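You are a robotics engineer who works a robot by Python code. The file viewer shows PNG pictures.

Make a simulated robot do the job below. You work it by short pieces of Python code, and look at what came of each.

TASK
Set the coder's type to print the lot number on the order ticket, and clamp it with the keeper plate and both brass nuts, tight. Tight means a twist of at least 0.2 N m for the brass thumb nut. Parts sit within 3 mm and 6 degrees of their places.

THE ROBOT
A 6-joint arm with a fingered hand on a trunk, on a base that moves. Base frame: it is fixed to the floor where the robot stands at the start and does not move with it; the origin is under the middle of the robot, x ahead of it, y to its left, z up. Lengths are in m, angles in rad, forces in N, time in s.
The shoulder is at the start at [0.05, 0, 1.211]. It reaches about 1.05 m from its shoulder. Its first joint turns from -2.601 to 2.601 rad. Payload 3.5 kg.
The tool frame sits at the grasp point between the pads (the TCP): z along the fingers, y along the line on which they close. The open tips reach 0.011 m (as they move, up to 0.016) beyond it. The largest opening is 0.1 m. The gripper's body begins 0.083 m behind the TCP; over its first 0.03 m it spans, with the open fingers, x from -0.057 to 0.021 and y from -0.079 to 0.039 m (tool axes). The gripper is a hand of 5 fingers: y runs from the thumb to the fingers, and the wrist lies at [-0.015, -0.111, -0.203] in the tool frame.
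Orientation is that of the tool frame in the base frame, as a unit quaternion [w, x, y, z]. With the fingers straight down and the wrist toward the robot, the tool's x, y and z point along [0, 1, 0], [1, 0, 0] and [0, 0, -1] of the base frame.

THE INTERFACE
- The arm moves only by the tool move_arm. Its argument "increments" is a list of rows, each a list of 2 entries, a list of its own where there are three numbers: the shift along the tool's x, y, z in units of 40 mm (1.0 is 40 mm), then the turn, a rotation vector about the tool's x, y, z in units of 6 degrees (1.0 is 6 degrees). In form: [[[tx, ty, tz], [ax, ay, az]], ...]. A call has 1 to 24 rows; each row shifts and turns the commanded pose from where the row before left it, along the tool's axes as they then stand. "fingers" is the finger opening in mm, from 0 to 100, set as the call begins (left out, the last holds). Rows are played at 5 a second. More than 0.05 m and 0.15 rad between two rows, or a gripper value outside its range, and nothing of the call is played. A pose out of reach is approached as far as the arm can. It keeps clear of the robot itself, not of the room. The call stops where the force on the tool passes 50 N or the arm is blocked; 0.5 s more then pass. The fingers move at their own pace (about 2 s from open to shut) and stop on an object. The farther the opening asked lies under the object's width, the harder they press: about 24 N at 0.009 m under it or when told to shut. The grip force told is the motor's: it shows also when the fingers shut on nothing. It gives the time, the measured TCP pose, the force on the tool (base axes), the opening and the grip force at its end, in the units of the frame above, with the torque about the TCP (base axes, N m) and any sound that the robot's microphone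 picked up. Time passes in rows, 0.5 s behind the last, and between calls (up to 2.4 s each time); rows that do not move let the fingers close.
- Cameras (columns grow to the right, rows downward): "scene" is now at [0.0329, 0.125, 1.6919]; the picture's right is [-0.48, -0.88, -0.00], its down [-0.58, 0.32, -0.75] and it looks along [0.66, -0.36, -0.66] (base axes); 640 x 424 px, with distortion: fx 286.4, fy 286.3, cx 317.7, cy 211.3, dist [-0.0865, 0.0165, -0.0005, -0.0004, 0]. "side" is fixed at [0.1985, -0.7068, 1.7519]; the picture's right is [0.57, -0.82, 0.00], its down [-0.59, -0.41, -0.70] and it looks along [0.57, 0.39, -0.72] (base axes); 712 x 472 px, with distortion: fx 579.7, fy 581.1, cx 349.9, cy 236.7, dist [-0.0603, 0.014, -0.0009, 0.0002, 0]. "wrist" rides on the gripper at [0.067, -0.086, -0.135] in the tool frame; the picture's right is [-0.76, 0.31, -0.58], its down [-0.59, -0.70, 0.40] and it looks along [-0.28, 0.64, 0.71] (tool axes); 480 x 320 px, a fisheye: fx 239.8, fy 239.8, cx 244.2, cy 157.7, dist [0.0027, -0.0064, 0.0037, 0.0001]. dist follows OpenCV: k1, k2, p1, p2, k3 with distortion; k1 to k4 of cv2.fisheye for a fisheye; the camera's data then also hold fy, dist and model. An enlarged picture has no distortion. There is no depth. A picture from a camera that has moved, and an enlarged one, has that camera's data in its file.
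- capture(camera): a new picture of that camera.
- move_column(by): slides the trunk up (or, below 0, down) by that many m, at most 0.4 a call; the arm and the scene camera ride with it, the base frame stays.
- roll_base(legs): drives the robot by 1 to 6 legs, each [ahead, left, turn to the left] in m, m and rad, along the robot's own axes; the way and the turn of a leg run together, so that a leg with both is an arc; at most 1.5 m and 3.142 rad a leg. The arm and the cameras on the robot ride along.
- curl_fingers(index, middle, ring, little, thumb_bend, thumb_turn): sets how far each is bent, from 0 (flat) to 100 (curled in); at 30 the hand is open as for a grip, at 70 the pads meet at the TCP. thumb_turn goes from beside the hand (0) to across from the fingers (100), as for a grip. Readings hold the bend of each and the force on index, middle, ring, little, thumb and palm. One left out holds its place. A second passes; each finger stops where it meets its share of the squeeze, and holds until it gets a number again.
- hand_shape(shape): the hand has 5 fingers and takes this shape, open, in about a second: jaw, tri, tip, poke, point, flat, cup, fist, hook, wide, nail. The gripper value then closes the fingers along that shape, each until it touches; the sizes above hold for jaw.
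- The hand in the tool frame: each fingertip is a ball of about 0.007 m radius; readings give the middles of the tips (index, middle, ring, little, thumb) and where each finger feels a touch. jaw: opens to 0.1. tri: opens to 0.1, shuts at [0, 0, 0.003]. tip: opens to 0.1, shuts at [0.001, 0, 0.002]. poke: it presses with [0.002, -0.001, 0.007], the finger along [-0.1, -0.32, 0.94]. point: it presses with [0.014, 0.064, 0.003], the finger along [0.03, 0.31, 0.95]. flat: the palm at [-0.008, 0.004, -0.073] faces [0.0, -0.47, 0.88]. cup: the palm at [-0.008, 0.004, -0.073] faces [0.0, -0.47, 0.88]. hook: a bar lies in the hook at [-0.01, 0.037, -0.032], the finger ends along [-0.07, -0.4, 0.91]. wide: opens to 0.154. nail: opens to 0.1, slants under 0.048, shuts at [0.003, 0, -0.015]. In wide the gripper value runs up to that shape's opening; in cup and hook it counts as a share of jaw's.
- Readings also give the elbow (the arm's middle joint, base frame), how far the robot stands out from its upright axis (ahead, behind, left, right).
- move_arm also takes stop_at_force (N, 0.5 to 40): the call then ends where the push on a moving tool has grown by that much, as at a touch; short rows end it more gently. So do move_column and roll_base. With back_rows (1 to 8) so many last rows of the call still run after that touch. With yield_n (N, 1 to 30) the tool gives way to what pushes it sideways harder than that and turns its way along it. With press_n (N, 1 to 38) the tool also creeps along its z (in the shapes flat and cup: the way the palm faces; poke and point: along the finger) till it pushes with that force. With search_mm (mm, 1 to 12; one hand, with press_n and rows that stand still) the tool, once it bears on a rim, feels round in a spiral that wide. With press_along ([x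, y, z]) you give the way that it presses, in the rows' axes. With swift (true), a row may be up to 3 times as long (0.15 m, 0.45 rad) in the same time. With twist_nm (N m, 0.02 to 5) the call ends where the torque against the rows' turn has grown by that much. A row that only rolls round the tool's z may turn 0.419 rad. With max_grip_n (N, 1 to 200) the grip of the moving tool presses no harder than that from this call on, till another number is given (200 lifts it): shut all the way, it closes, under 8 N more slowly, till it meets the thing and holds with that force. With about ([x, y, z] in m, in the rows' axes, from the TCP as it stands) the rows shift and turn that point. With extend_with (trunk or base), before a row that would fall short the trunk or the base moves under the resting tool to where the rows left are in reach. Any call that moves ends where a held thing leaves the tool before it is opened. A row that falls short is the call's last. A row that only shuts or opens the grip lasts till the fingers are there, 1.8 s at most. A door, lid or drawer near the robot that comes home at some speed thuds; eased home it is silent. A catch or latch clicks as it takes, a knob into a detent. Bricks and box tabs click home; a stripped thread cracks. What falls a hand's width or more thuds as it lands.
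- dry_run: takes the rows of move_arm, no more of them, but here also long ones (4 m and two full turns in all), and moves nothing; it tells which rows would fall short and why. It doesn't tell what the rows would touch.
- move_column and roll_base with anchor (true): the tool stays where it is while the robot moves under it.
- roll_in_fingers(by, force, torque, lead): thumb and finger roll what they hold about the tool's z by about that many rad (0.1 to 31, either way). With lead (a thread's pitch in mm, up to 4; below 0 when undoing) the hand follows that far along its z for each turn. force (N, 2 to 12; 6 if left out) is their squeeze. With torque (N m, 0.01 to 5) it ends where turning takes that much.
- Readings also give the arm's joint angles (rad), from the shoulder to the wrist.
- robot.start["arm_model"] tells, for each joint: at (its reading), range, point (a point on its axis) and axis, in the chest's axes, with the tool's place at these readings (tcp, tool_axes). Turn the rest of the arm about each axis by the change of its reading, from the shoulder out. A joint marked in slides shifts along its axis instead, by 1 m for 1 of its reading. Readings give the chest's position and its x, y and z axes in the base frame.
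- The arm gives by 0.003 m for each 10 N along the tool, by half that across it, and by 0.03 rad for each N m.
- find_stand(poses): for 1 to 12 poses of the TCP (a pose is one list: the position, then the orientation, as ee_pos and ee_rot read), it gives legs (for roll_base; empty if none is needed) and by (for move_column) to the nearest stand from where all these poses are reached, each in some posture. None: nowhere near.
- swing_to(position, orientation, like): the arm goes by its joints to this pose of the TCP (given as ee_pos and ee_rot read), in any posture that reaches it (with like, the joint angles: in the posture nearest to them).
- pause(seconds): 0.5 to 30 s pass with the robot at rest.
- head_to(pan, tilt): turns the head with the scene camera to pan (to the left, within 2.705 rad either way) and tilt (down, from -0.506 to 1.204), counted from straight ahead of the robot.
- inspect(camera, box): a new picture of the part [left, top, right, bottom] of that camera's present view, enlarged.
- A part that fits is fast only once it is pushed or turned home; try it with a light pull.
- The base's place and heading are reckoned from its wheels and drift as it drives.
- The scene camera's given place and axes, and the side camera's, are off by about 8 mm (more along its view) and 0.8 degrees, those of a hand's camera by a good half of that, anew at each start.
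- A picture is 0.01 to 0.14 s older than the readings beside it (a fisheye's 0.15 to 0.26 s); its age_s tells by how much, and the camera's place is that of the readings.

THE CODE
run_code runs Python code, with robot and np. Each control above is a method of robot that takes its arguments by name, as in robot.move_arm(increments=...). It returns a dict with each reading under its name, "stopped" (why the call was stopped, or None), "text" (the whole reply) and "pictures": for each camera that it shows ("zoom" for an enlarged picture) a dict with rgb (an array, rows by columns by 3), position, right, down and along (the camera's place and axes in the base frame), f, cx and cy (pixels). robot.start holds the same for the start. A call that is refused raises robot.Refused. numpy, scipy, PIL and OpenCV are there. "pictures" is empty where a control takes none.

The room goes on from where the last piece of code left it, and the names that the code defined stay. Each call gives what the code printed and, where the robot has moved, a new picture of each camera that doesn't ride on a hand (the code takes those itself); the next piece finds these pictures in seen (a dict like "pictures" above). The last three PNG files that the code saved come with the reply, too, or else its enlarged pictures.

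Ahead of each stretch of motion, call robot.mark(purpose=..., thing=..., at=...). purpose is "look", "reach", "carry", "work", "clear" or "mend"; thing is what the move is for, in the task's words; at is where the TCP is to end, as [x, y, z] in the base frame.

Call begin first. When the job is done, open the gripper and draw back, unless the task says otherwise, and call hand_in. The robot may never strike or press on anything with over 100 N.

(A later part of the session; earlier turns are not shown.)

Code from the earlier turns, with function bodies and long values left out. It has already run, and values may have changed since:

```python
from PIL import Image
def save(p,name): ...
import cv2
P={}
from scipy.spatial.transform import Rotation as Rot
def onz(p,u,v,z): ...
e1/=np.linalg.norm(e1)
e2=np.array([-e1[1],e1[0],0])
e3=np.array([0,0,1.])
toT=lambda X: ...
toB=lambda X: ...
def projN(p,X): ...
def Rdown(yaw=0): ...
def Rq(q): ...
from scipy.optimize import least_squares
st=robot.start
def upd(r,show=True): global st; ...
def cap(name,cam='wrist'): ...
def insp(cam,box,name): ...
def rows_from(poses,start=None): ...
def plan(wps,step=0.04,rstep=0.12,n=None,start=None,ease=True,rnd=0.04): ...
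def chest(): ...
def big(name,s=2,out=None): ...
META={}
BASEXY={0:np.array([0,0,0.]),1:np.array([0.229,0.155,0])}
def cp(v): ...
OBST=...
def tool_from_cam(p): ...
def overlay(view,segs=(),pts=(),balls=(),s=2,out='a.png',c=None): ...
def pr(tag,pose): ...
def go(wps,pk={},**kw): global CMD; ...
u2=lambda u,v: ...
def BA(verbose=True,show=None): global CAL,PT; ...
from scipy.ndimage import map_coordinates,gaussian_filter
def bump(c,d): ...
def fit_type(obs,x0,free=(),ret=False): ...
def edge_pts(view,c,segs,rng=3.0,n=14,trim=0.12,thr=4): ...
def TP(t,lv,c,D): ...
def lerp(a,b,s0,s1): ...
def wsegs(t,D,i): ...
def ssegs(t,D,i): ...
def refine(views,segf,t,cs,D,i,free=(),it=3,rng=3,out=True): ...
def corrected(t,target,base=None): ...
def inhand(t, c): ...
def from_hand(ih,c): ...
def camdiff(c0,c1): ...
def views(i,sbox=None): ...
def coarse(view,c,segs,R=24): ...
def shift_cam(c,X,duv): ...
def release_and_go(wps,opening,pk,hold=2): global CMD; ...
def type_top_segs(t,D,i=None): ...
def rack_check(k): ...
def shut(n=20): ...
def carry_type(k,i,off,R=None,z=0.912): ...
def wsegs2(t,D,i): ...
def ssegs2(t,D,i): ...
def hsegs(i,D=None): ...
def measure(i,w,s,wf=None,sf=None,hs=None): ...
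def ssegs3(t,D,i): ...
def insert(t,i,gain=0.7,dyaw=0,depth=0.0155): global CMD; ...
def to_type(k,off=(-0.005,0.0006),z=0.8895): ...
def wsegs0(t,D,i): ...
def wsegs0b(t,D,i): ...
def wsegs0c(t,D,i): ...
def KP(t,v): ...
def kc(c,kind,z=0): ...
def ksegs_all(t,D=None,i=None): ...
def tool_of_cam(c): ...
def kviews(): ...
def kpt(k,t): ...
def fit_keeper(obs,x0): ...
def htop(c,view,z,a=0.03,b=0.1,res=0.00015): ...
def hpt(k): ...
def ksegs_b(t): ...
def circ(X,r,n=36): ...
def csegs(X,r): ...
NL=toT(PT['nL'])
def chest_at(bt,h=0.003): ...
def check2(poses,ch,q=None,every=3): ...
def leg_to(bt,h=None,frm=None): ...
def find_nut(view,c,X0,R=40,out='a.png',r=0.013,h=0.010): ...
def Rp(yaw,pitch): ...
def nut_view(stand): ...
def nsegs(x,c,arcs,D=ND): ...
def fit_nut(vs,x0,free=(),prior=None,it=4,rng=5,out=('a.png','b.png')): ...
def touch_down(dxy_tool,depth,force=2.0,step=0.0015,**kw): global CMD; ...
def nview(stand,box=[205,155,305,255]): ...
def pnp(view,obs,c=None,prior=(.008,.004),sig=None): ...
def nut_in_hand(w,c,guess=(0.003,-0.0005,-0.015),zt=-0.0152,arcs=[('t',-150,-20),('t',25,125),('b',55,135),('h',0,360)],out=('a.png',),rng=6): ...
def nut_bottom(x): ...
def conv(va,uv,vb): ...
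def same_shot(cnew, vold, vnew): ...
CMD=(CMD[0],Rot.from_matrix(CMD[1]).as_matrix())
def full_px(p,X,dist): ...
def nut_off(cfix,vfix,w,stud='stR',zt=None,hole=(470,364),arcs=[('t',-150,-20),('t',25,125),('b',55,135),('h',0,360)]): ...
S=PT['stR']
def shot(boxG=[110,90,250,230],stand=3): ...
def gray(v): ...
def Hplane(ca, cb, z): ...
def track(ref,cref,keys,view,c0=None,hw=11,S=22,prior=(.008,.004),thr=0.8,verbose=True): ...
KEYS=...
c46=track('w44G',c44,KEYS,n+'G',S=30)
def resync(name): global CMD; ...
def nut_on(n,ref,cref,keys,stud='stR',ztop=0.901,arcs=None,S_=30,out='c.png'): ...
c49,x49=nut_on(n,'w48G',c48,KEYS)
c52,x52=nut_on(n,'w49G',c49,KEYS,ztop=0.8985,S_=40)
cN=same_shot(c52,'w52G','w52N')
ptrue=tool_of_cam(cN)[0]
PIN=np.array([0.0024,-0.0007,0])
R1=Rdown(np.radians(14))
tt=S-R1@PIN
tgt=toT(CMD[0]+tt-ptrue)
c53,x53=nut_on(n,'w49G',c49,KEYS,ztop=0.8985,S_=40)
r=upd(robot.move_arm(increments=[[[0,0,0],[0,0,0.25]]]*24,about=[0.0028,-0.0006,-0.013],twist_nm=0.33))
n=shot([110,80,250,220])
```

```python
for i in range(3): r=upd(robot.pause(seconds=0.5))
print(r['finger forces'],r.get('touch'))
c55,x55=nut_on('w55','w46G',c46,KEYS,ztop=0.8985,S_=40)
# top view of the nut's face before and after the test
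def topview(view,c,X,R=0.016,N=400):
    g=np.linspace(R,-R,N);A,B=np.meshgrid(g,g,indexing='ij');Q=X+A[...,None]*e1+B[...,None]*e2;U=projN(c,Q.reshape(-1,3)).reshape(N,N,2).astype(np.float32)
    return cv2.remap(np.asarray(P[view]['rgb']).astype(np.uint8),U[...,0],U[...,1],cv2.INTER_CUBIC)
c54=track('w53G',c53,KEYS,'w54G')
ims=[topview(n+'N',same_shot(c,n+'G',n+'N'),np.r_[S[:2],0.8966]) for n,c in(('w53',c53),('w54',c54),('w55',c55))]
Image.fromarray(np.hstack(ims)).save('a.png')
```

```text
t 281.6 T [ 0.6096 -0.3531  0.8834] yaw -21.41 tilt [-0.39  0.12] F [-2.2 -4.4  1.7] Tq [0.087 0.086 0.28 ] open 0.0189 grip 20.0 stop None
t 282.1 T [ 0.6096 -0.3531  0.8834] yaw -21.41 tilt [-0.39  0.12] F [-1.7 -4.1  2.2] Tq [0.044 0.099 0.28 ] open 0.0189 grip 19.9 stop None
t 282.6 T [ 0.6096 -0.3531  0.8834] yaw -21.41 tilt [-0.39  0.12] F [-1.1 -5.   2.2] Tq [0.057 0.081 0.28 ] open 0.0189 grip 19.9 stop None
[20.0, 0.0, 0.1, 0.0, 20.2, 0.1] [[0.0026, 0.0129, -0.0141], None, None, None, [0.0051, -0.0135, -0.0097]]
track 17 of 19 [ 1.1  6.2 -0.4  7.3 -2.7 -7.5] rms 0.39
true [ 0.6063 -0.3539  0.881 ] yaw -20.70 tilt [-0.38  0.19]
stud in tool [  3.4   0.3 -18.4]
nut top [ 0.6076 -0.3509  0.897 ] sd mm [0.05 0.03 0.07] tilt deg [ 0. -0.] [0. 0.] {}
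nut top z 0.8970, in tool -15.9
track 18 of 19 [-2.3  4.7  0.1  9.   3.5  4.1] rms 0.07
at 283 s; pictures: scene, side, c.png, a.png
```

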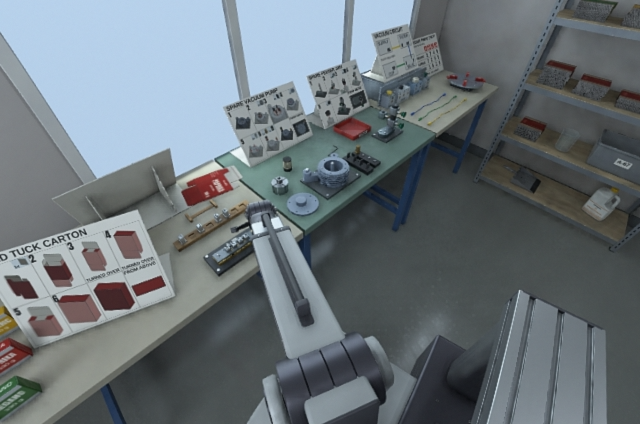

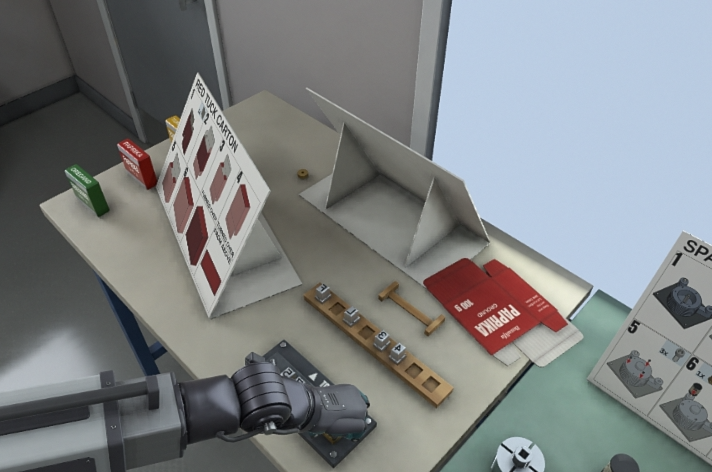

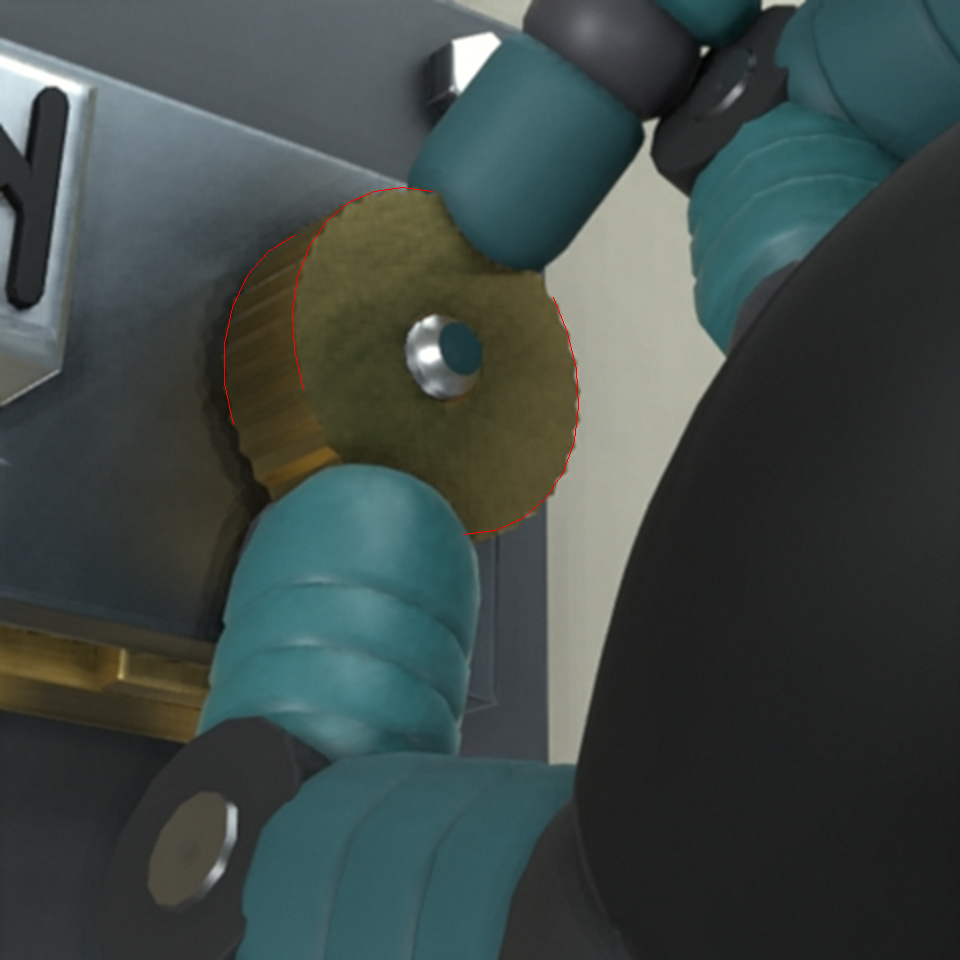

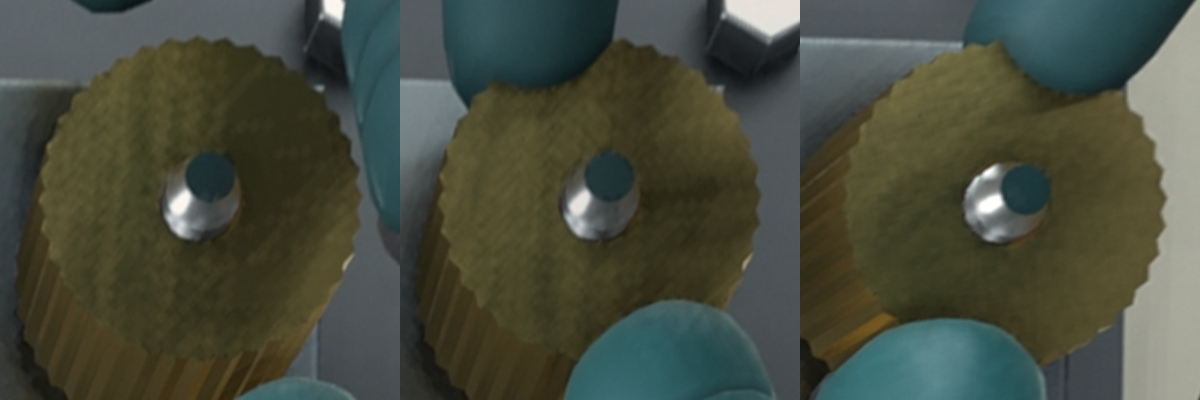

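```python
d=Rq(st['ee_rot']).T@(-0.0003*e1-0.0006*e2+0.0002*e3)/0.04/6
r=upd(robot.move_arm(increments=[[[float(v) for v in d],[0,0,0.25]]]*6+[[[0,0,0],[0,0,0]]]*2,about=[0.0033,-0.0002,-0.013],twist_nm=0.09));print(r['text'])
n=shot([110,80,250,220])
```

```text
t 284.2 T [ 0.6091 -0.3529  0.8836] yaw -30.43 tilt [-0.29  0.22] F [ 0.3 -3.   0. ] Tq [0.046 0.089 0.28 ] open 0.0186 grip 20.3 stop None
time_s: 284.2
ee_pos: [0.5412, -0.4502, 0.8836]
ee_rot: [-0.003, 0.907, 0.422, -0.001]
ft_force: [-0.2, -3.0, 0.0]
mean force: [-0.06, -2.11, -0.05]
wrist_torque: [0.06, 0.08, 0.28]
opening: 0.0186
gripper_force: 20.3
shape: nail
bend: [73.0, 100.0, 100.0, 100.0, 47.0, 100.0]
finger forces: [21.2, 0.1, 0.0, 0.0, 19.2, 0.1]
fingertips: [[0.0031, 0.0173, -0.0133], [-0.0071, -0.0159, -0.0483], [-0.0225, -0.0193, -0.0551], [-0.0319, -0.0178, -0.0626], [0.003, -0.0191, -0.0151]]
touch: [[0.0029, 0.0126, -0.0146], -, -, -, [0.0044, -0.0121, -0.0087]]
joint angles: [0.557, 1.33, 0.0, 0.044, -0.133, -0.7, 0.215]
elbow: [0.3651, -0.3379, 1.113]
joints allow a turn about the tool's z of: [2.618, -2.967]
trunk travel left (down, up): [-0.706, 0.004]
robot x, y, heading: [-0.0346, -0.1187, -0.005]
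stands out: [0.627, 0.34, 0.31, 0.39]
chest position: [-0.0337, -0.1201, 1.2106]
chest axes: [[1.0, -0.0018, 0.0009], [0.0018, 1.0, 0.0002], [-0.0009, -0.0002, 1.0]]
head pan, tilt: [-0.951, 0.798]
w56
at 284 s; pictures: scene, side, w56G.png, a.png, b.png
```

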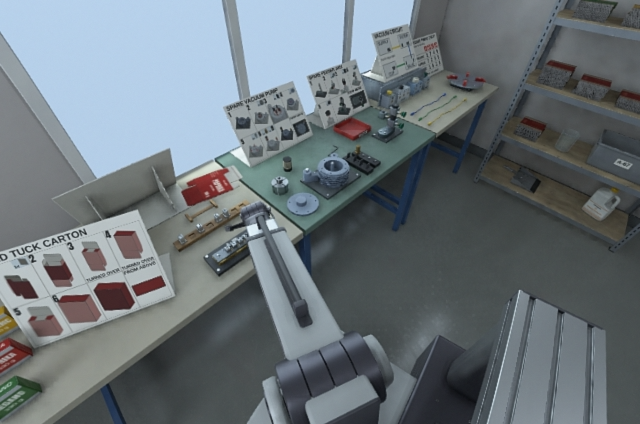

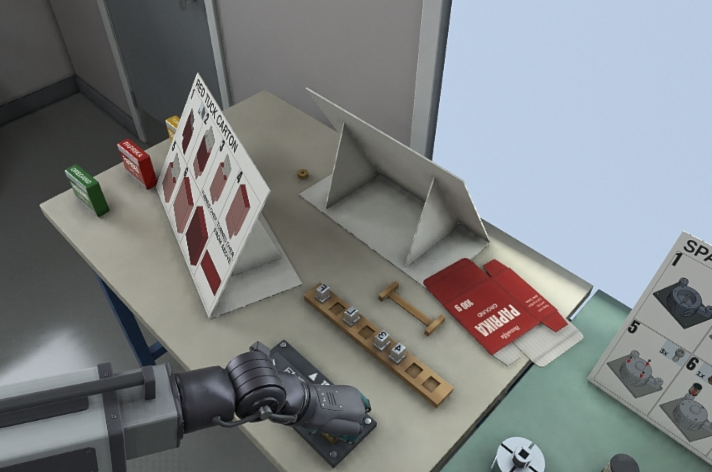

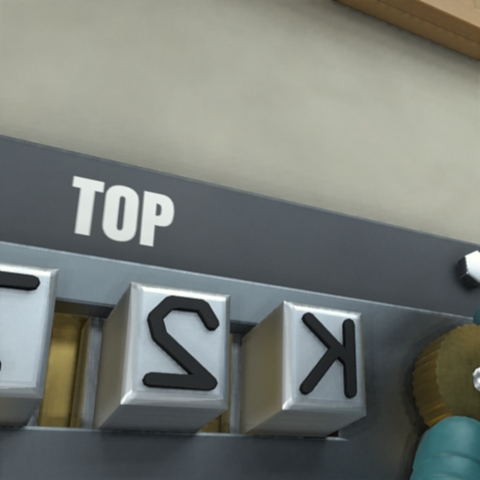

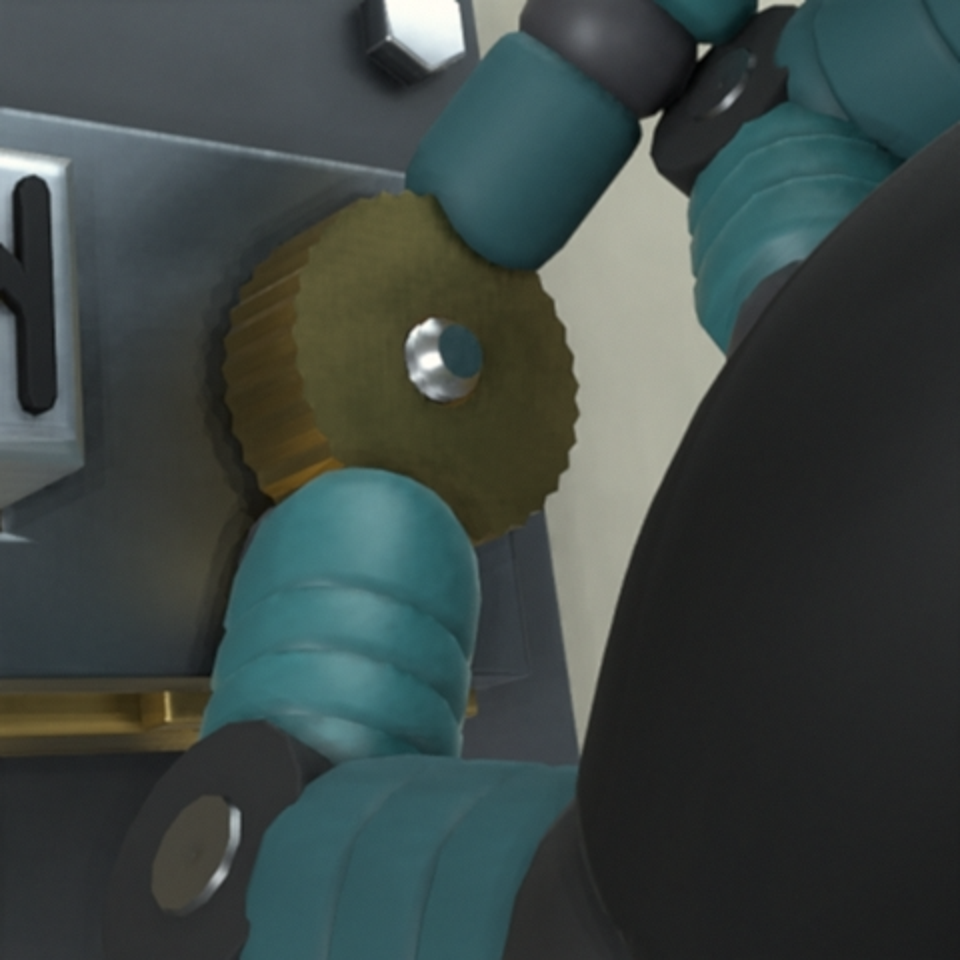

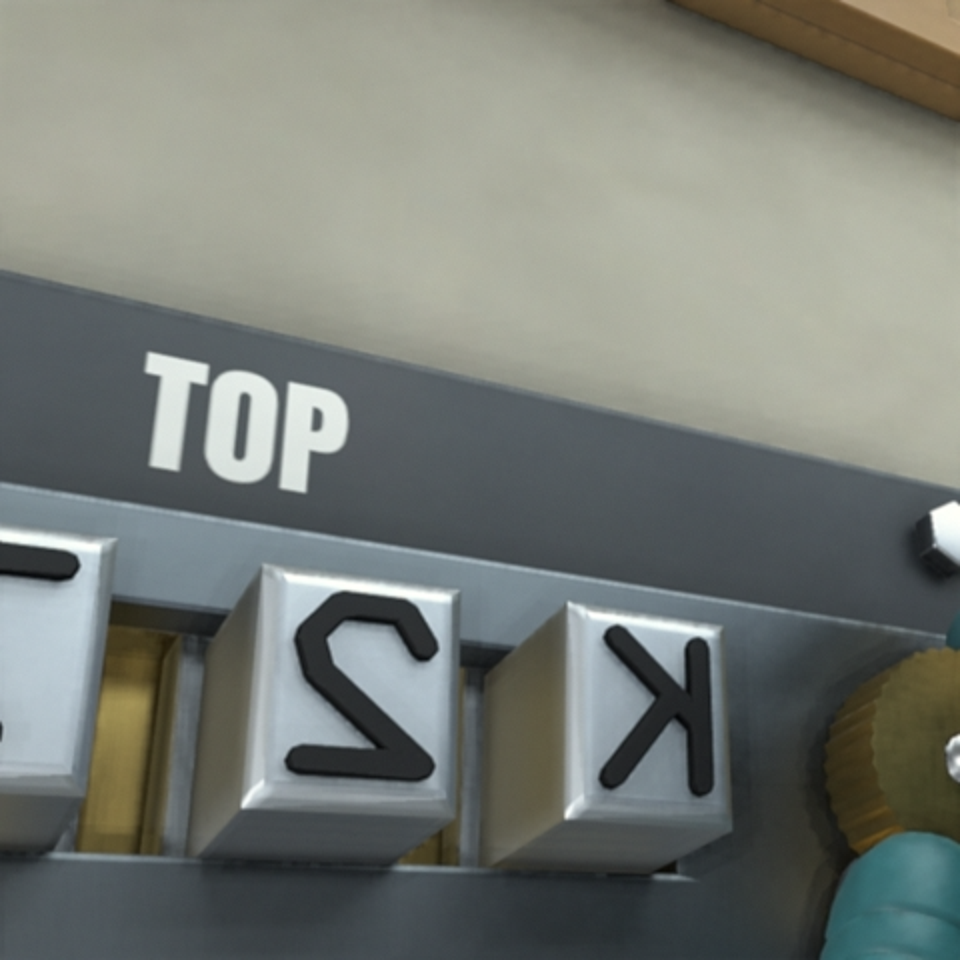

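```python
c56=track('w55G',c55,KEYS,'w56G',S=40)
def teeth(n,c,St,zt,Ns=(32,36,40,44,48),show=True):
    cN=same_shot(c,n+'G',n+'N');p,R=tool_of_cam(cN);yaw=np.degrees(np.arctan2(R[:,1]@e2,R[:,1]@e1))
    arcs=[('t',-150+yaw,-35+yaw),('t',25+yaw,135+yaw),('b',55+yaw,135+yaw)]
    x,D=fit_nut([(n+'N',cN,arcs)],np.r_[St[:2],zt,0,0],prior=np.array([.001,.001,.00003,.0005,.0005]),rng=4,out=())
    img=np.asarray(P[n+'N']['rgb']).astype(float);br=img[...,0]-img[...,2];A=np.radians(np.arange(-135+yaw,-40+yaw,0.25))
    prof=0
    for rr in np.arange(0.0123,0.0131,0.0001):
        U=projN(cN,x[:3]+rr*(np.cos(A)[:,None]*e1+np.sin(A)[:,None]*e2));prof=prof+map_coordinates(br,[U[:,1],U[:,0]],order=1)
    prof=prof-gaussian_filter(prof,30);w=np.hanning(len(A))
    out={N:(round(abs((prof*w*np.exp(1j*N*A)).sum())/w.sum(),1),round(np.degrees(np.angle((prof*w*np.exp(1j*N*A)).sum()))/N,2)) for N in Ns};print(n,'yaw %.1f'%yaw,out);return out
for n,c in(('w52',c52),('w53',c53),('w54',c54),('w55',c55),('w56',c56)): teeth(n,c,S,0.8966)
```

```text
track 15 of 19 [ 0.2  2.9  0.7 -9.7  2.8  2.9] rms 0.2
nut top [ 0.608  -0.351   0.8966] sd mm [0.07 0.04 0.03] tilt deg [0. 0.] [0. 0.] {}
w52 yaw 18.3 {32: (np.float64(23.2), np.float64(-1.62)), 36: (np.float64(47.2), np.float64(1.02)), 40: (np.float64(19.9), np.float64(3.19)), 44: (np.float64(2.5), np.float64(-0.09)), 48: (np.float64(2.1), np.float64(1.38))}
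nut top [ 0.6081 -0.3509  0.8966] sd mm [0.07 0.04 0.03] tilt deg [0. 0.] [0. 0.] {}
w53 yaw 14.0 {32: (np.float64(13.0), np.float64(-1.13)), 36: (np.float64(25.0), np.float64(0.2)), 40: (np.float64(12.2), np.float64(1.49)), 44: (np.float64(2.2), np.float64(0.3)), 48: (np.float64(1.7), np.float64(0.67))}
nut top [ 0.6081 -0.3508  0.8966] sd mm [0.07 0.04 0.03] tilt deg [0. 0.] [0. 0.] {}
w54 yaw 13.9 {32: (np.float64(19.4), np.float64(-1.03)), 36: (np.float64(35.1), np.float64(1.03)), 40: (np.float64(16.7), np.float64(2.91)), 44: (np.float64(2.1), np.float64(-2.47)), 48: (np.float64(0.8), np.float64(3.0))}
nut top [ 0.6076 -0.3512  0.8966] sd mm [0.06 0.05 0.03] tilt deg [ 0. -0.] [0. 0.] {}
w55 yaw -20.7 {32: (np.float64(9.1), np.float64(4.74)), 36: (np.float64(21.5), np.float64(1.89)), 40: (np.float64(9.0), np.float64(-0.05)), 44: (np.float64(0.6), np.float64(0.86)), 48: (np.float64(0.5), np.float64(-2.93))}
nut top [ 0.6077 -0.3513  0.8966] sd mm [0.05 0.06 0.03] tilt deg [ 0. -0.] [0. 0.] {}
w56 yaw -30.9 {32: (np.float64(4.4), np.float64(-2.93)), 36: (np.float64(12.4), np.float64(4.59)), 40: (np.float64(6.6), np.float64(1.47)), 44: (np.float64(1.1), np.float64(-1.2)), 48: (np.float64(1.4), np.float64(3.18))}
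at 284 s; pictures: none, as the robot has not moved
```

```python
insp('scene',[200,240,560,424],'sc57');insp('side',[230,110,390,230],'s57')
print([k for k in P if P[k].get('cam')=='scene' or k.startswith('sc')][:40]);print(robot.start.keys());print(OBST.keys(),NL,toT(NL) if len(NL)==3 else '')
print(robot.start.get('stands out'))
save(robot.start['pictures']['scene'],'a.png')
```

```text
['sc', 'c1W', 'c2W', 'c2H', 'c2B', 'legs', 'sc57']
dict_keys(['stopped', 'text', 'time_s', 'ee_pos', 'ee_rot', 'ft_force', 'wrist_torque', 'opening', 'gripper_force', 'shape', 'bend', 'finger forces', 'fingertips', 'joint angles', 'elbow', 'trunk travel left (down, up)', 'robot x, y, heading', 'stands out', 'chest position', 'chest axes', 'head pan, tilt', 'pictures', 'arm_model'])
dict_keys(['tuck', 'ticket', 'wall', 'pump']) [1.0096 0.1652 0.8638] [0.9674 0.3325 0.8638]
[0.336, 0.31, 0.31, 0.621]
at 284 s; pictures: sc57.png, s57.png, a.png
```

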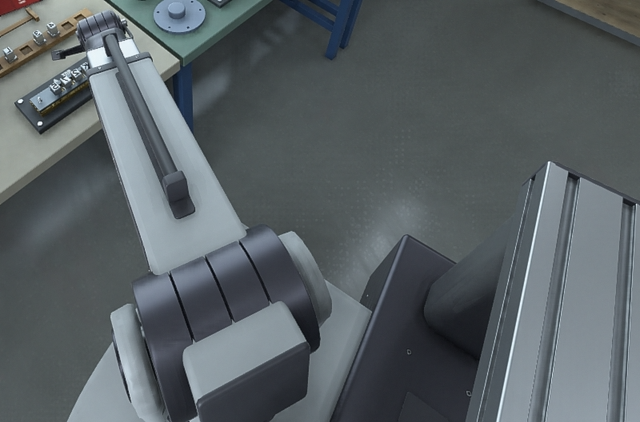

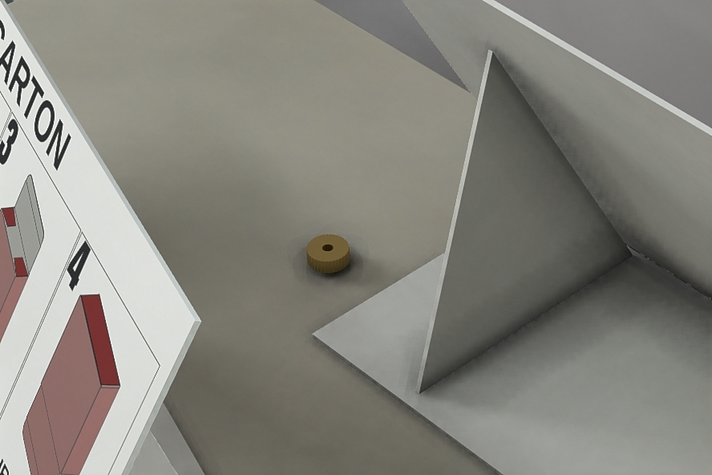

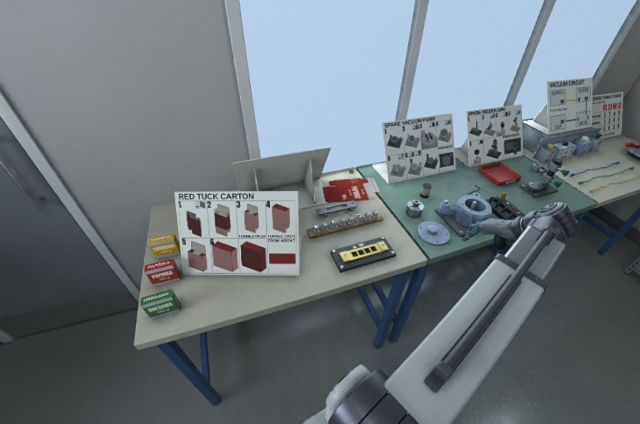

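```python
META['s57']=('side',3,'s57');META['sc57']=('scene',3,'sc57')
print('left nut',[toT(onz(cp('s57'),328,246,z)) for z in(0.8625,0.8638)])
b=np.array(st['robot x, y, heading'][:2])
for z in(0.15,0.25,0.35,0.5,0.8,1.0,1.1):
    print(z,[(onz(cp('sc57'),u,v,z)[:2]-b).round(3) for u,v in((405,235),(452,262),(368,275),(335,420))])
for k,X in OBST.items(): print(k,X.shape,X.min(0).round(3),X.max(0).round(3))
```

```text
left nut [array([1.0107, 0.1672, 0.8625]), array([1.0097, 0.166 , 0.8638])]
0.15 [array([-0.205, -0.74 ]), array([-0.352, -0.743]), array([-0.152, -0.558]), array([-0.208, -0.185])]
0.25 [array([-0.192, -0.686]), array([-0.329, -0.689]), array([-0.142, -0.516]), array([-0.195, -0.167])]
0.35 [array([-0.178, -0.632]), array([-0.306, -0.634]), array([-0.132, -0.473]), array([-0.181, -0.148])]
0.5 [array([-0.158, -0.55 ]), array([-0.271, -0.552]), array([-0.116, -0.409]), array([-0.16 , -0.121])]
0.8 [array([-0.117, -0.387]), array([-0.202, -0.389]), array([-0.086, -0.282]), array([-0.119, -0.066])]
1.0 [array([-0.09 , -0.279]), array([-0.156, -0.28 ]), array([-0.066, -0.197]), array([-0.092, -0.029])]
1.1 [array([-0.077, -0.225]), array([-0.133, -0.226]), array([-0.056, -0.155]), array([-0.078, -0.011])]
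tuck (625, 3) [ 0.601 -0.067  0.858] [0.88  0.383 1.12 ]
ticket (625, 3) [ 0.986 -0.28   0.856] [1.148 0.119 1.119]
wall (1600, 3) [ 1.26 -1.    0.85] [1.26 0.6  1.5 ]
pump (625, 3) [ 1.   -1.    0.85] [ 1.126 -0.595  1.117]
at 284 s; pictures: none, as the robot has not moved
```

```python
A0=np.arctan2(e2[0]*-1,e1[0]) if False else np.arctan2(e1[1],e1[0])   # table heading in the base frame
def base_T(s=None):
    x,y,th=s or st['robot x, y, heading'];return toT(np.array([x,y,0]))[:2],th-A0
def R2(a): return np.array([[np.cos(a),-np.sin(a)],[np.sin(a),np.cos(a)]])
def legs_for(way,start=None):
    b,h=start or base_T();L=[];path=[]
    for xy,hd in way:
        th=np.radians(hd)-h;D=R2(-h)@(np.array(xy)-b);v=R2(-th/2)@D/np.sinc(th/2/np.pi);L.append([float(v[0]),float(v[1]),float(th)])
        for t in np.linspace(0,1,21): path.append((b+R2(h+th*t/2)@v*t*np.sinc(th*t/2/np.pi),h+th*t))
        b,h=np.array(xy,float),np.radians(hd)
    return L,path
def base_clear(path):
    F=np.array([[0.556+a,0.515] for a in np.linspace(-.025,.62,30)]+[[0.531,y] for y in np.linspace(-0.46,0.515,40)]+[[1.26,y] for y in np.linspace(0.5,1.6,30)])
    m=[]
    for b,h in path:
        q=np.abs((F-b)@R2(h))-0.31;m.append(np.linalg.norm(np.maximum(q,0),axis=1).min())
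    print('square base clearance %.3f at %d'%(min(m),int(np.argmin(m))),'centre to top corner %.3f'%min(np.linalg.norm(b-[0.52,0.533]) for b,h in path))
print(base_T(),np.degrees(base_T()[1]))
way=[((0.13,0.90),-5),((0.75,1.0),-37)]
L,path=legs_for(way);print(np.round(L,3));base_clear(path)
bE,hE=path[-1];b0,h0=base_T()
hov=np.array([1.01,0.29]);rel=R2(-hE)@(hov-bE);trav=b0+R2(h0)@rel;print('travel pose at this stand',trav,'yaw',-110+np.degrees(h0-hE),'rel',rel,np.linalg.norm(rel))
for b,h in path[::4]: print((b+R2(h)@rel).round(2),end=' ')
print()
chE=chest_at(bE,hE+A0)
for yaw in(-90,-100,-110,-120):
    Ry=Rdown(np.radians(yaw));print('yaw',yaw)
    pl=plan([([1.012,0.26,0.94],Ry),([1.009,0.167,0.885],Ry),([1.009,0.167,0.8455],Ry)],start=(toB([1.01,0.29,1.2]),Ry));check2(pl,chE,every=30)
```

```text
(array([-0.0142, -0.1228]), np.float64(0.1638150974725526)) 9.385913705701464
[[ 0.184  1.019 -0.251]
 [ 0.55   0.32  -0.559]]
square base clearance 0.052 at 41 centre to top corner 0.465
travel pose at this stand [ 0.6792 -0.4243] yaw -63.61408629429853 rel [ 0.6349 -0.4106] 0.7561084578286371
[ 0.68 -0.42] [ 0.67 -0.25] [ 0.67 -0.08] [0.68 0.09] [0.7  0.27] [0.73 0.44] [0.77 0.42] [0.83 0.4 ] [0.89 0.38] [0.95 0.34] [1.  0.3] 
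yaw -90
0 [1.0101 0.2887 1.189 ] [ 0.582  1.863  0.     0.149 -0.214 -1.252  0.346] 
12 [1.009  0.167  0.8455] [ 0.64   1.349 -0.     0.256 -0.253 -0.738  0.42 ] 
clearance [((0.027, 10), ('arm', 'tuck')), ((0.049, 10), ('palm', 'ticket')), ((0.056, 8), ('wrist', 'tuck')), ((0.056, 10), ('idx', 'ticket')), ((0.064, 10), ('wrist', 'ticket'))]
yaw -100
0 [1.0101 0.2887 1.189 ] [ 0.551  1.861  0.     0.154 -0.33  -1.303  0.545] 
12 [1.009  0.167  0.8455] [ 0.614  1.35  -0.     0.261 -0.4   -0.803  0.686] 
clearance [((0.044, 10), ('arm', 'tuck')), ((0.05, 10), ('palm', 'ticket')), ((0.059, 10), ('idx', 'ticket')), ((0.062, 10), ('wrist', 'ticket')), ((0.067, 6), ('wrist', 'tuck'))]
yaw -110
0 [1.0101 0.2887 1.189 ] [ 0.523  1.856 -0.     0.164 -0.431 -1.371  0.732] 
12 [1.009  0.167  0.8455] [ 0.589  1.353 -0.     0.269 -0.51  -0.891  0.917] 
clearance [((0.051, 10), ('palm', 'ticket')), ((0.058, 10), ('arm', 'tuck')), ((0.059, 10), ('wrist', 'ticket')), ((0.062, 10), ('idx', 'ticket')), ((0.078, 6), ('wrist', 'tuck'))]
yaw -120
0 [1.0101 0.2887 1.189 ] [ 0.5    1.851 -0.     0.176 -0.514 -1.453  0.906] 
12 [1.009  0.167  0.8455] [ 0.568  1.356  0.     0.28  -0.585 -0.994  1.116] 
clearance [((0.051, 10), ('palm', 'ticket')), ((0.054, 10), ('wrist', 'ticket')), ((0.066, 10), ('idx', 'ticket')), ((0.068, 12), ('cam', 'ticket')), ((0.071, 10), ('arm', 'tuck'))]
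at 284 s; pictures: none, as the robot has not moved
```

```python
cap('tmp');resync('tmp');p0=toT(CMD[0]);Rt=Rdown(np.radians(-63.6))
robot.mark(purpose='clear',thing='right brass nut',at=[float(v) for v in toB([0.679,-0.424,1.2])])
pl=[CMD]*2+plan([(p0+[0,0,0.06],CMD[1]),([0.679,-0.424,1.2],Rt)],start=CMD,step=0.035,rstep=0.1,rnd=0.03)
check2(pl,chest(),every=30);print(len(pl))
r=upd(robot.move_arm(increments=rows_from(pl,CMD),fingers=38));CMD=pl[-1];print(r['stands out'],r['stopped'])
insp('side',[230,320,400,472],'s58');META['s58']=('side',3,'s58');big('s58',out='a.png')
```

```text
0 [ 0.6098 -0.3521  0.8833] [ 0.56   1.331 -0.     0.043 -0.128 -0.699  0.209] 
13 [ 0.679 -0.424  1.2  ] [ 0.525  1.873  0.     0.166 -0.431 -1.387  0.725] 
clearance [((0.21, 1), ('cam', 'tuck')), ((0.255, 0), ('arm', 'tuck')), ((0.258, 0), ('wrist', 'tuck')), ((0.271, 0), ('palm', 'tuck')), ((0.289, 3), ('thumb', 'tuck'))]
14
t 288.4 T [ 0.6741 -0.4247  1.1972] yaw -64.23 tilt [ 0.62 -0.04] F [ 0.1  0.1 -0.3] Tq [-0.006 -0.021 -0.01 ] open 0.0385 grip 0.1 stop None
[0.68, 0.34, 0.31, 0.474] None
at 288 s; pictures: scene, side, tmp.png, s58.png, a.png
```

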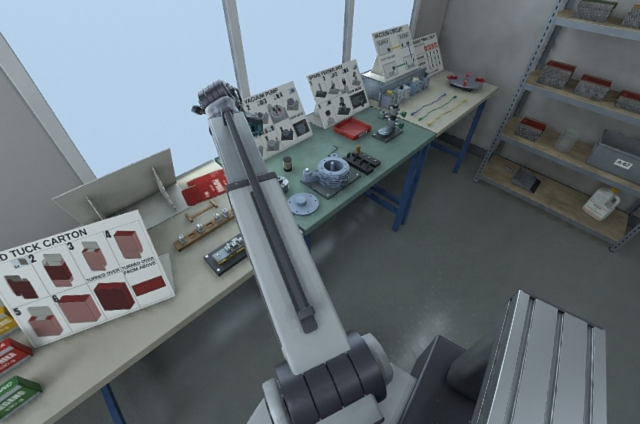

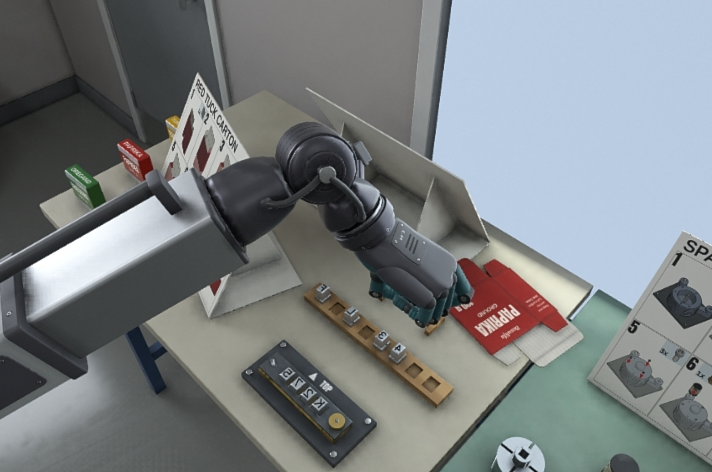

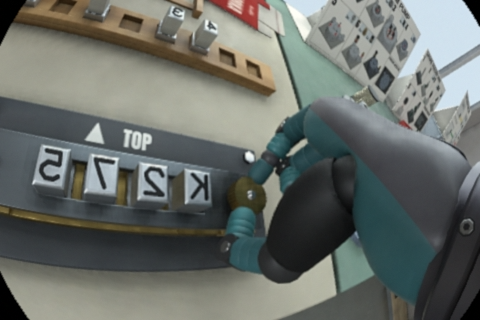

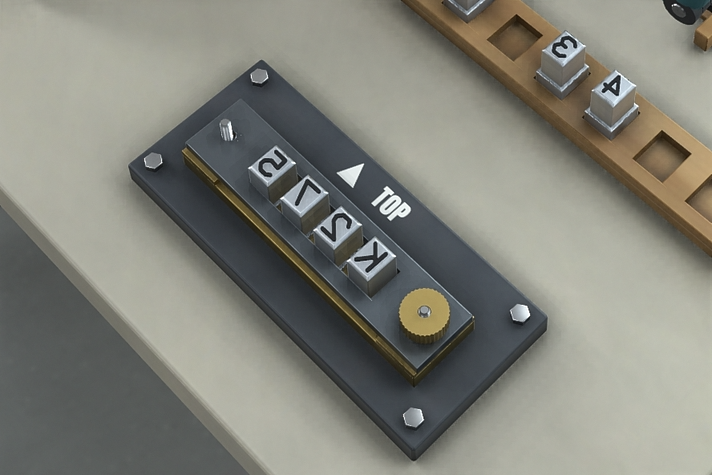

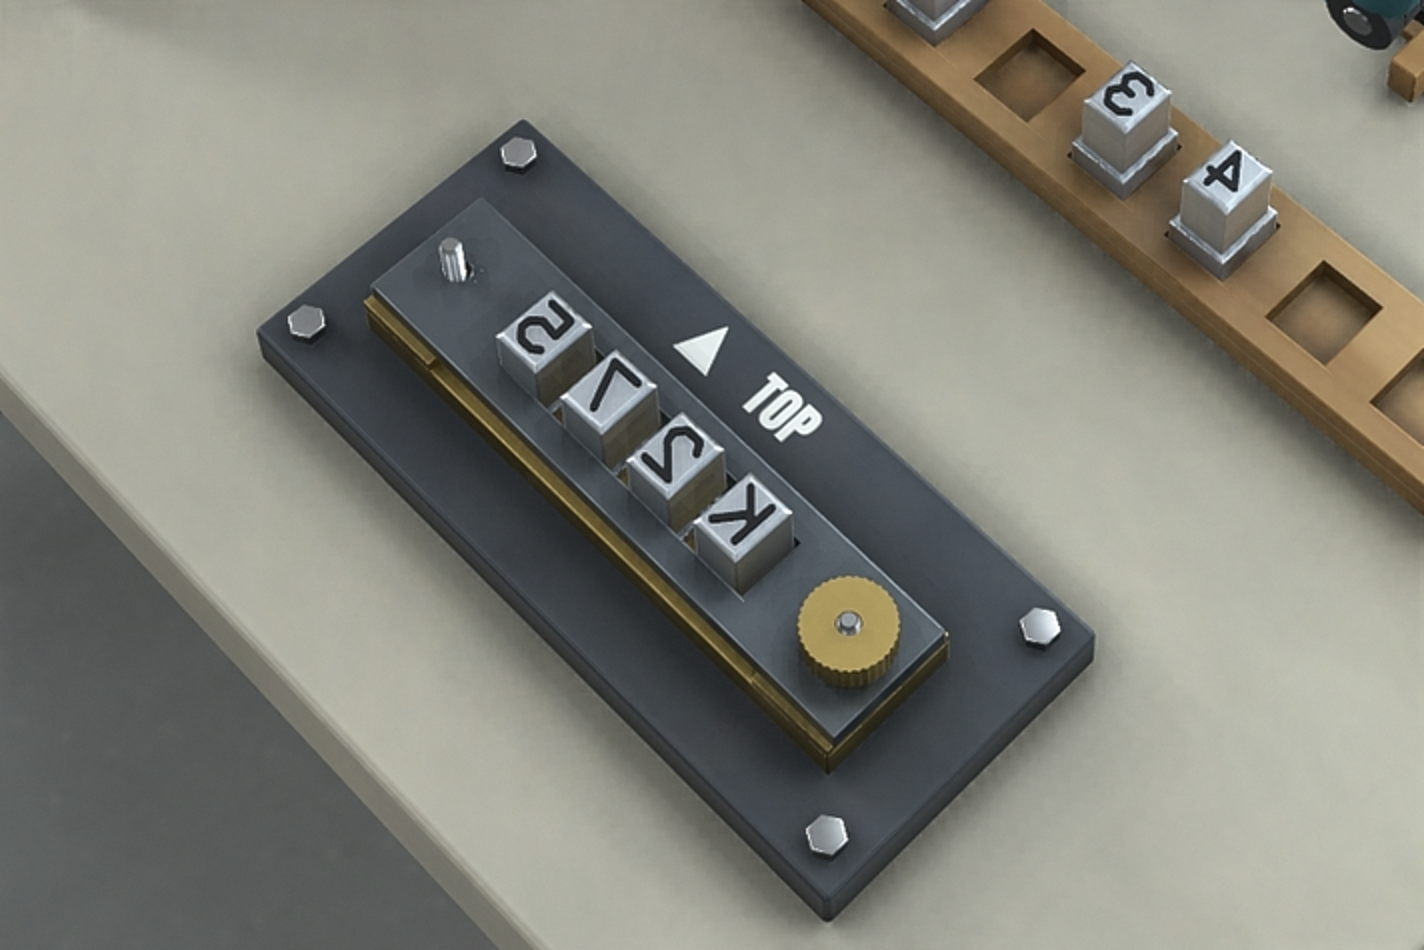

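```python
robot.mark(purpose='reach',thing='left brass nut',at=[float(v) for v in toB([1.009,0.167,0.846])])
L,path=legs_for(way);print(L)
r=upd(robot.roll_base(legs=L));print(r['text']);print(base_T()[0],np.degrees(base_T()[1]))
BASEXY[4]=np.r_[st['robot x, y, heading'][:2],0] if len(BASEXY[3])==3 else np.array(st['robot x, y, heading'][:2]);print(BASEXY)
cap('w59');
```

```text
[[0.18367975943582218, 1.01923553633483, -0.25108156007226906], [0.550104963345746, 0.3196849492976208, -0.5585053606381855]]
t 297.0 T [1.01   0.2914 1.196 ] yaw -110.35 tilt [ 0.54 -0.4 ] F [-0.4 -0.5 -0.6] Tq [-0.021  0.006  0.02 ] open 0.0385 grip 0.1 stop None
time_s: 297.0
ee_pos: [1.0446, 0.1176, 1.196]
ee_rot: [0.003, 0.966, -0.259, 0.005]
ft_force: [-0.5, -0.4, -0.6]
wrist_torque: [-0.02, 0.01, 0.02]
opening: 0.0385
gripper_force: 0.1
shape: nail
bend: [65.0, 91.0, 94.0, 96.0, 44.0, 100.0]
finger forces: [0.1, 0.1, 0.0, 0.1, 0.0, 0.0]
fingertips: [[0.0016, 0.0266, -0.0134], [-0.0081, -0.0122, -0.0334], [-0.0234, -0.0164, -0.0412], [-0.0329, -0.0161, -0.0489], [0.002, -0.0274, -0.0145]]
joint angles: [0.525, 1.869, 0.0, 0.162, -0.435, -1.381, 0.74]
elbow: [1.0629, 0.3155, 1.3721]
trunk travel left (down, up): [-0.706, 0.004]
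robot x, y, heading: [0.904, 0.8562, -0.809]
stands out: [0.679, 0.352, 0.31, 0.474]
chest position: [0.9048, 0.8552, 1.2105]
chest axes: [[0.6933, -0.7207, 0.0011], [0.7207, 0.6933, 0.0004], [-0.001, 0.0005, 1.0]]
head pan, tilt: [-0.951, 0.798]
[0.7473 0.9959] -36.67989302281673
Traceback (most recent call last):
  File "code113", line 4, in <module>
    BASEXY[4]=np.r_[st['robot x, y, heading'][:2],0] if len(BASEXY[3])==3 else np.array(st['robot x, y, heading'][:2]);print(BASEXY)
                                                            ~~~~~~^^^
KeyError: 3
at 297 s; pictures: scene, side
```

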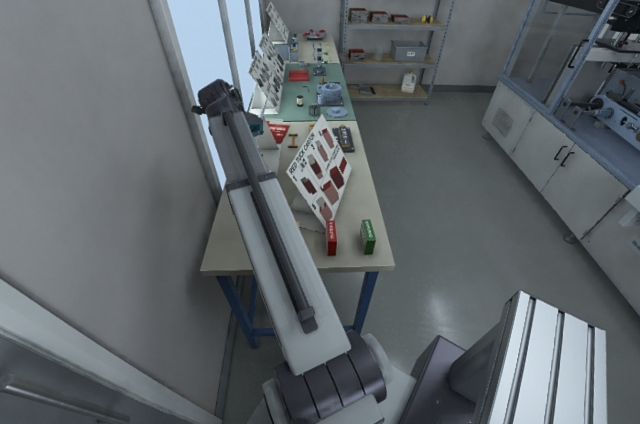

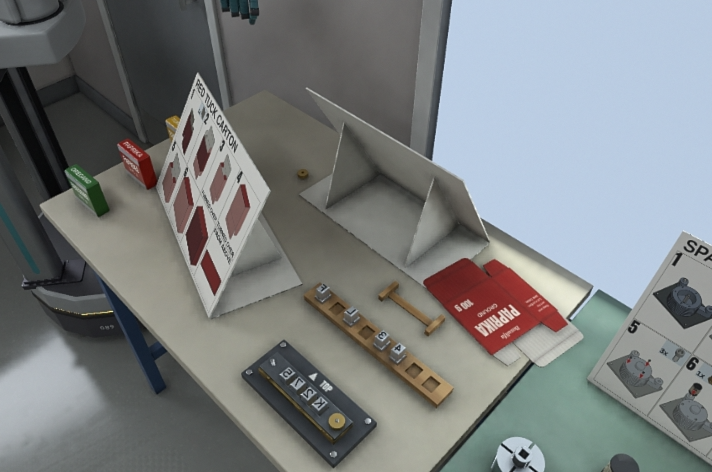

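```python
cap('w59');print(BASEXY,CAL['stand'])
insp('wrist',[60,60,320,320],'w59W');META['w59W']=('wrist',4,'w59')
pts={'nut':[1.0097,0.166,0.8638],'tkL':[0.998,0.120,1.117],'tuL':[0.880,0.331,1.119],'tuR':[0.7435,-0.067,1.12],'tuBR':[0.601,-0.015,0.858],'tkBL':[1.148,0.119,0.856]}
overlay('w59W',pts=[toB(v) for v in pts.values()]+[PT[k] for k in('bFL','bFR','bNR')],out='a.png')
for k,v in pts.items(): print(k,(projN(cp('w59W'),toB(v))*2).round())
```

```text
{0: array([0., 0., 0.]), 1: array([0.229, 0.155, 0.   ])} {0: array([-0.0029, -0.0025, -0.001 ])}
nut [487. 403.]
tkL [662. 183.]
tuL [856. 635.]
tuR [923. 150.]
tuBR [837. 353.]
tkBL [308. 300.]
at 297 s; pictures: w59.png, w59W.png, a.png
```

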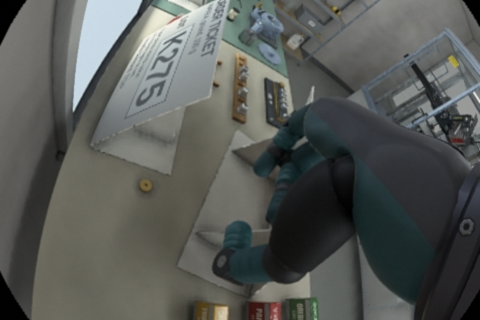

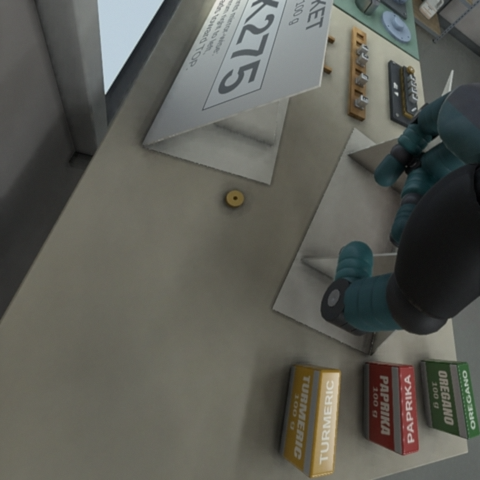

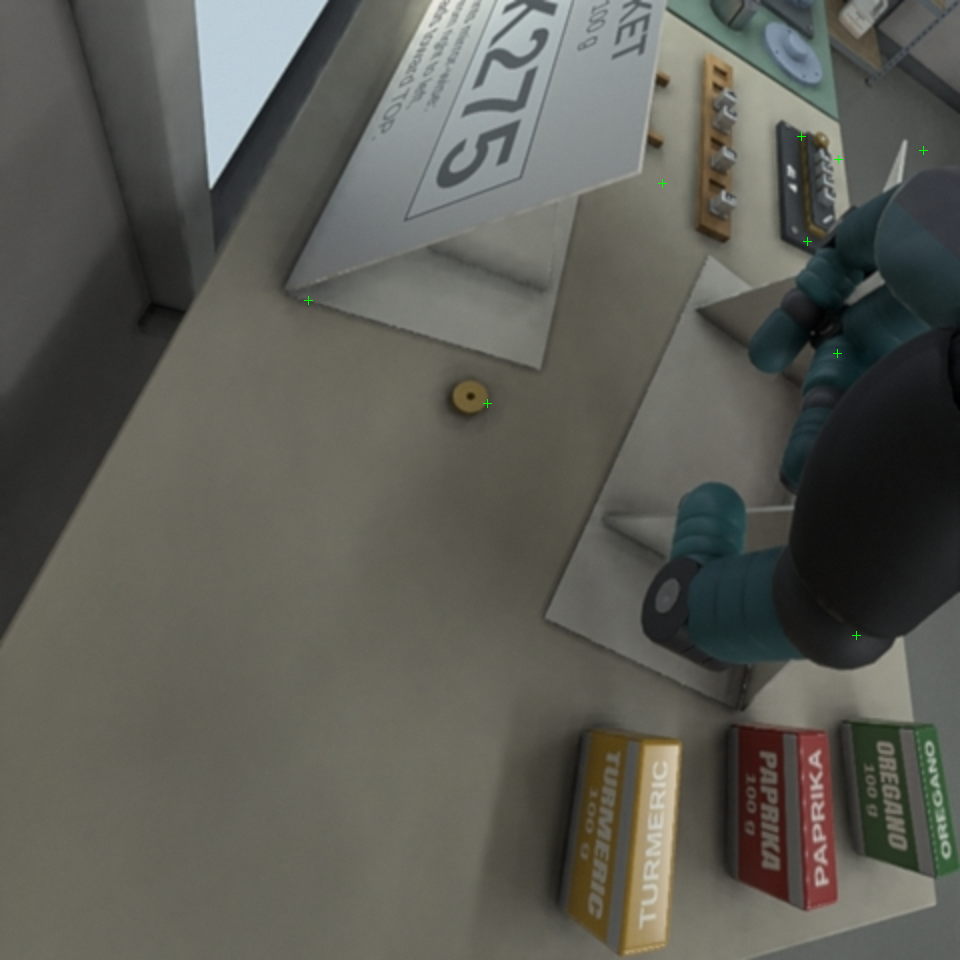

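```python
BASEXY[4]=np.r_[st['robot x, y, heading'][:2],0]
def fit_stand(k,obs):
    def res(d):
        CAL['stand'][k]=d;return np.concatenate([(projN(cp(v),X)-np.array(u2(*uv)))*w for v,X,uv,w in obs]+[d/np.array([.05,.05,.03])])
    s=least_squares(res,np.zeros(3),x_scale=1e-3,loss='soft_l1');CAL['stand'][k]=s.x;print('stand',k,s.x.round(4),s.fun[:-3].round(1))
fit_stand(4,[('w59W',toB(pts['nut']),(470,397),2),('w59W',toB(pts['tkL']),(640,173),.5),('w59W',toB(pts['tuR']),(906,140),.5),('w59W',toB(pts['tkBL']),(285,290),.3),('w59W',PT['bFL'],(793,231),1),('w59W',PT['bFR'],(789,128),1)])
def odo(X,k):
    d=CAL['stand'][k];b=BASEXY[k];return b+Rot.from_rotvec([0,0,-d[2]]).apply(X-b-[d[0],d[1],0])
def tru(X,k):
    d=CAL['stand'][k];b=BASEXY[k];return b+Rot.from_rotvec([0,0,d[2]]).apply(X-b)+[d[0],d[1],0]
pr('true',tool_of_cam(cp('w59W')));pr('odo',tool_from_cam(P['w59W']) if False else tool_from_cam(P['w59']))
c=cp('w59W');NLt=onz(c,*u2(470,397),0.8625);print('nut true',toT(NLt),'odo',toT(odo(NLt,4)))
for nm,uv,z in(('ticket plate corner',(541,368),0.854),('tuck plate corner L',(546,619),0.854),('tuck plate corner R',(709,256),0.854),('tuck fin foot',(604,520),0.854),('turmeric top',(680,742),0.95),('turmeric top',(666,945),0.95),('turmeric foot',(587,730),0.851),('turmeric foot',(565,905),0.851)): print(nm,toT(onz(c,*u2(*uv),z)))
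chE=(tru(chest()[0],4),chest()[1]);Ry=Rdown(np.radians(-110))
resync('w59');pl=plan([([1.012,0.27,0.95],Ry),([1.010,0.167,0.880],Ry),([1.009,0.167,0.8455],Ry)],start=(tru(CMD[0],4),CMD[1]));check2(pl,chE,every=30)
```

```text
stand 4 [ 0.0014  0.006  -0.0173] [-0.1  0.2 -0.3 -1.1  0.8 -0.8 -0.2  0.8  1.7  0.1  0.6 -0.7]
true [0.9988 0.2921 1.1976] yaw -111.12 tilt [ 0.38 -0.37]
odo [1.0107 0.2904 1.1976] yaw -110.13 tilt [ 0.39 -0.37]
nut true [1.0095 0.1653 0.8625] odo [1.0235 0.1638 0.8625]
ticket plate corner [0.9564 0.1211 0.854 ]
tuck plate corner L [0.9185 0.3179 0.854 ]
tuck plate corner R [ 0.7838 -0.0784  0.854 ]
tuck fin foot [0.881  0.2415 0.854 ]
turmeric top [0.8562 0.3881 0.95  ]
turmeric top [0.8599 0.4776 0.95  ]
turmeric foot [0.8749 0.3879 0.851 ]
turmeric foot [0.8772 0.4805 0.851 ]
0 [0.9994 0.2911 1.1866] [ 0.549  1.853 -0.     0.16  -0.423 -1.357  0.725] 
12 [1.009  0.167  0.8455] [ 0.599  1.354 -0.     0.273 -0.51  -0.892  0.916] 
clearance [((0.051, 10), ('palm', 'ticket')), ((0.06, 10), ('arm', 'tuck')), ((0.06, 11), ('wrist', 'ticket')), ((0.062, 10), ('idx', 'ticket')), ((0.074, 4), ('palm', 'tuck'))]
at 297 s; pictures: none, as the robot has not moved
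```

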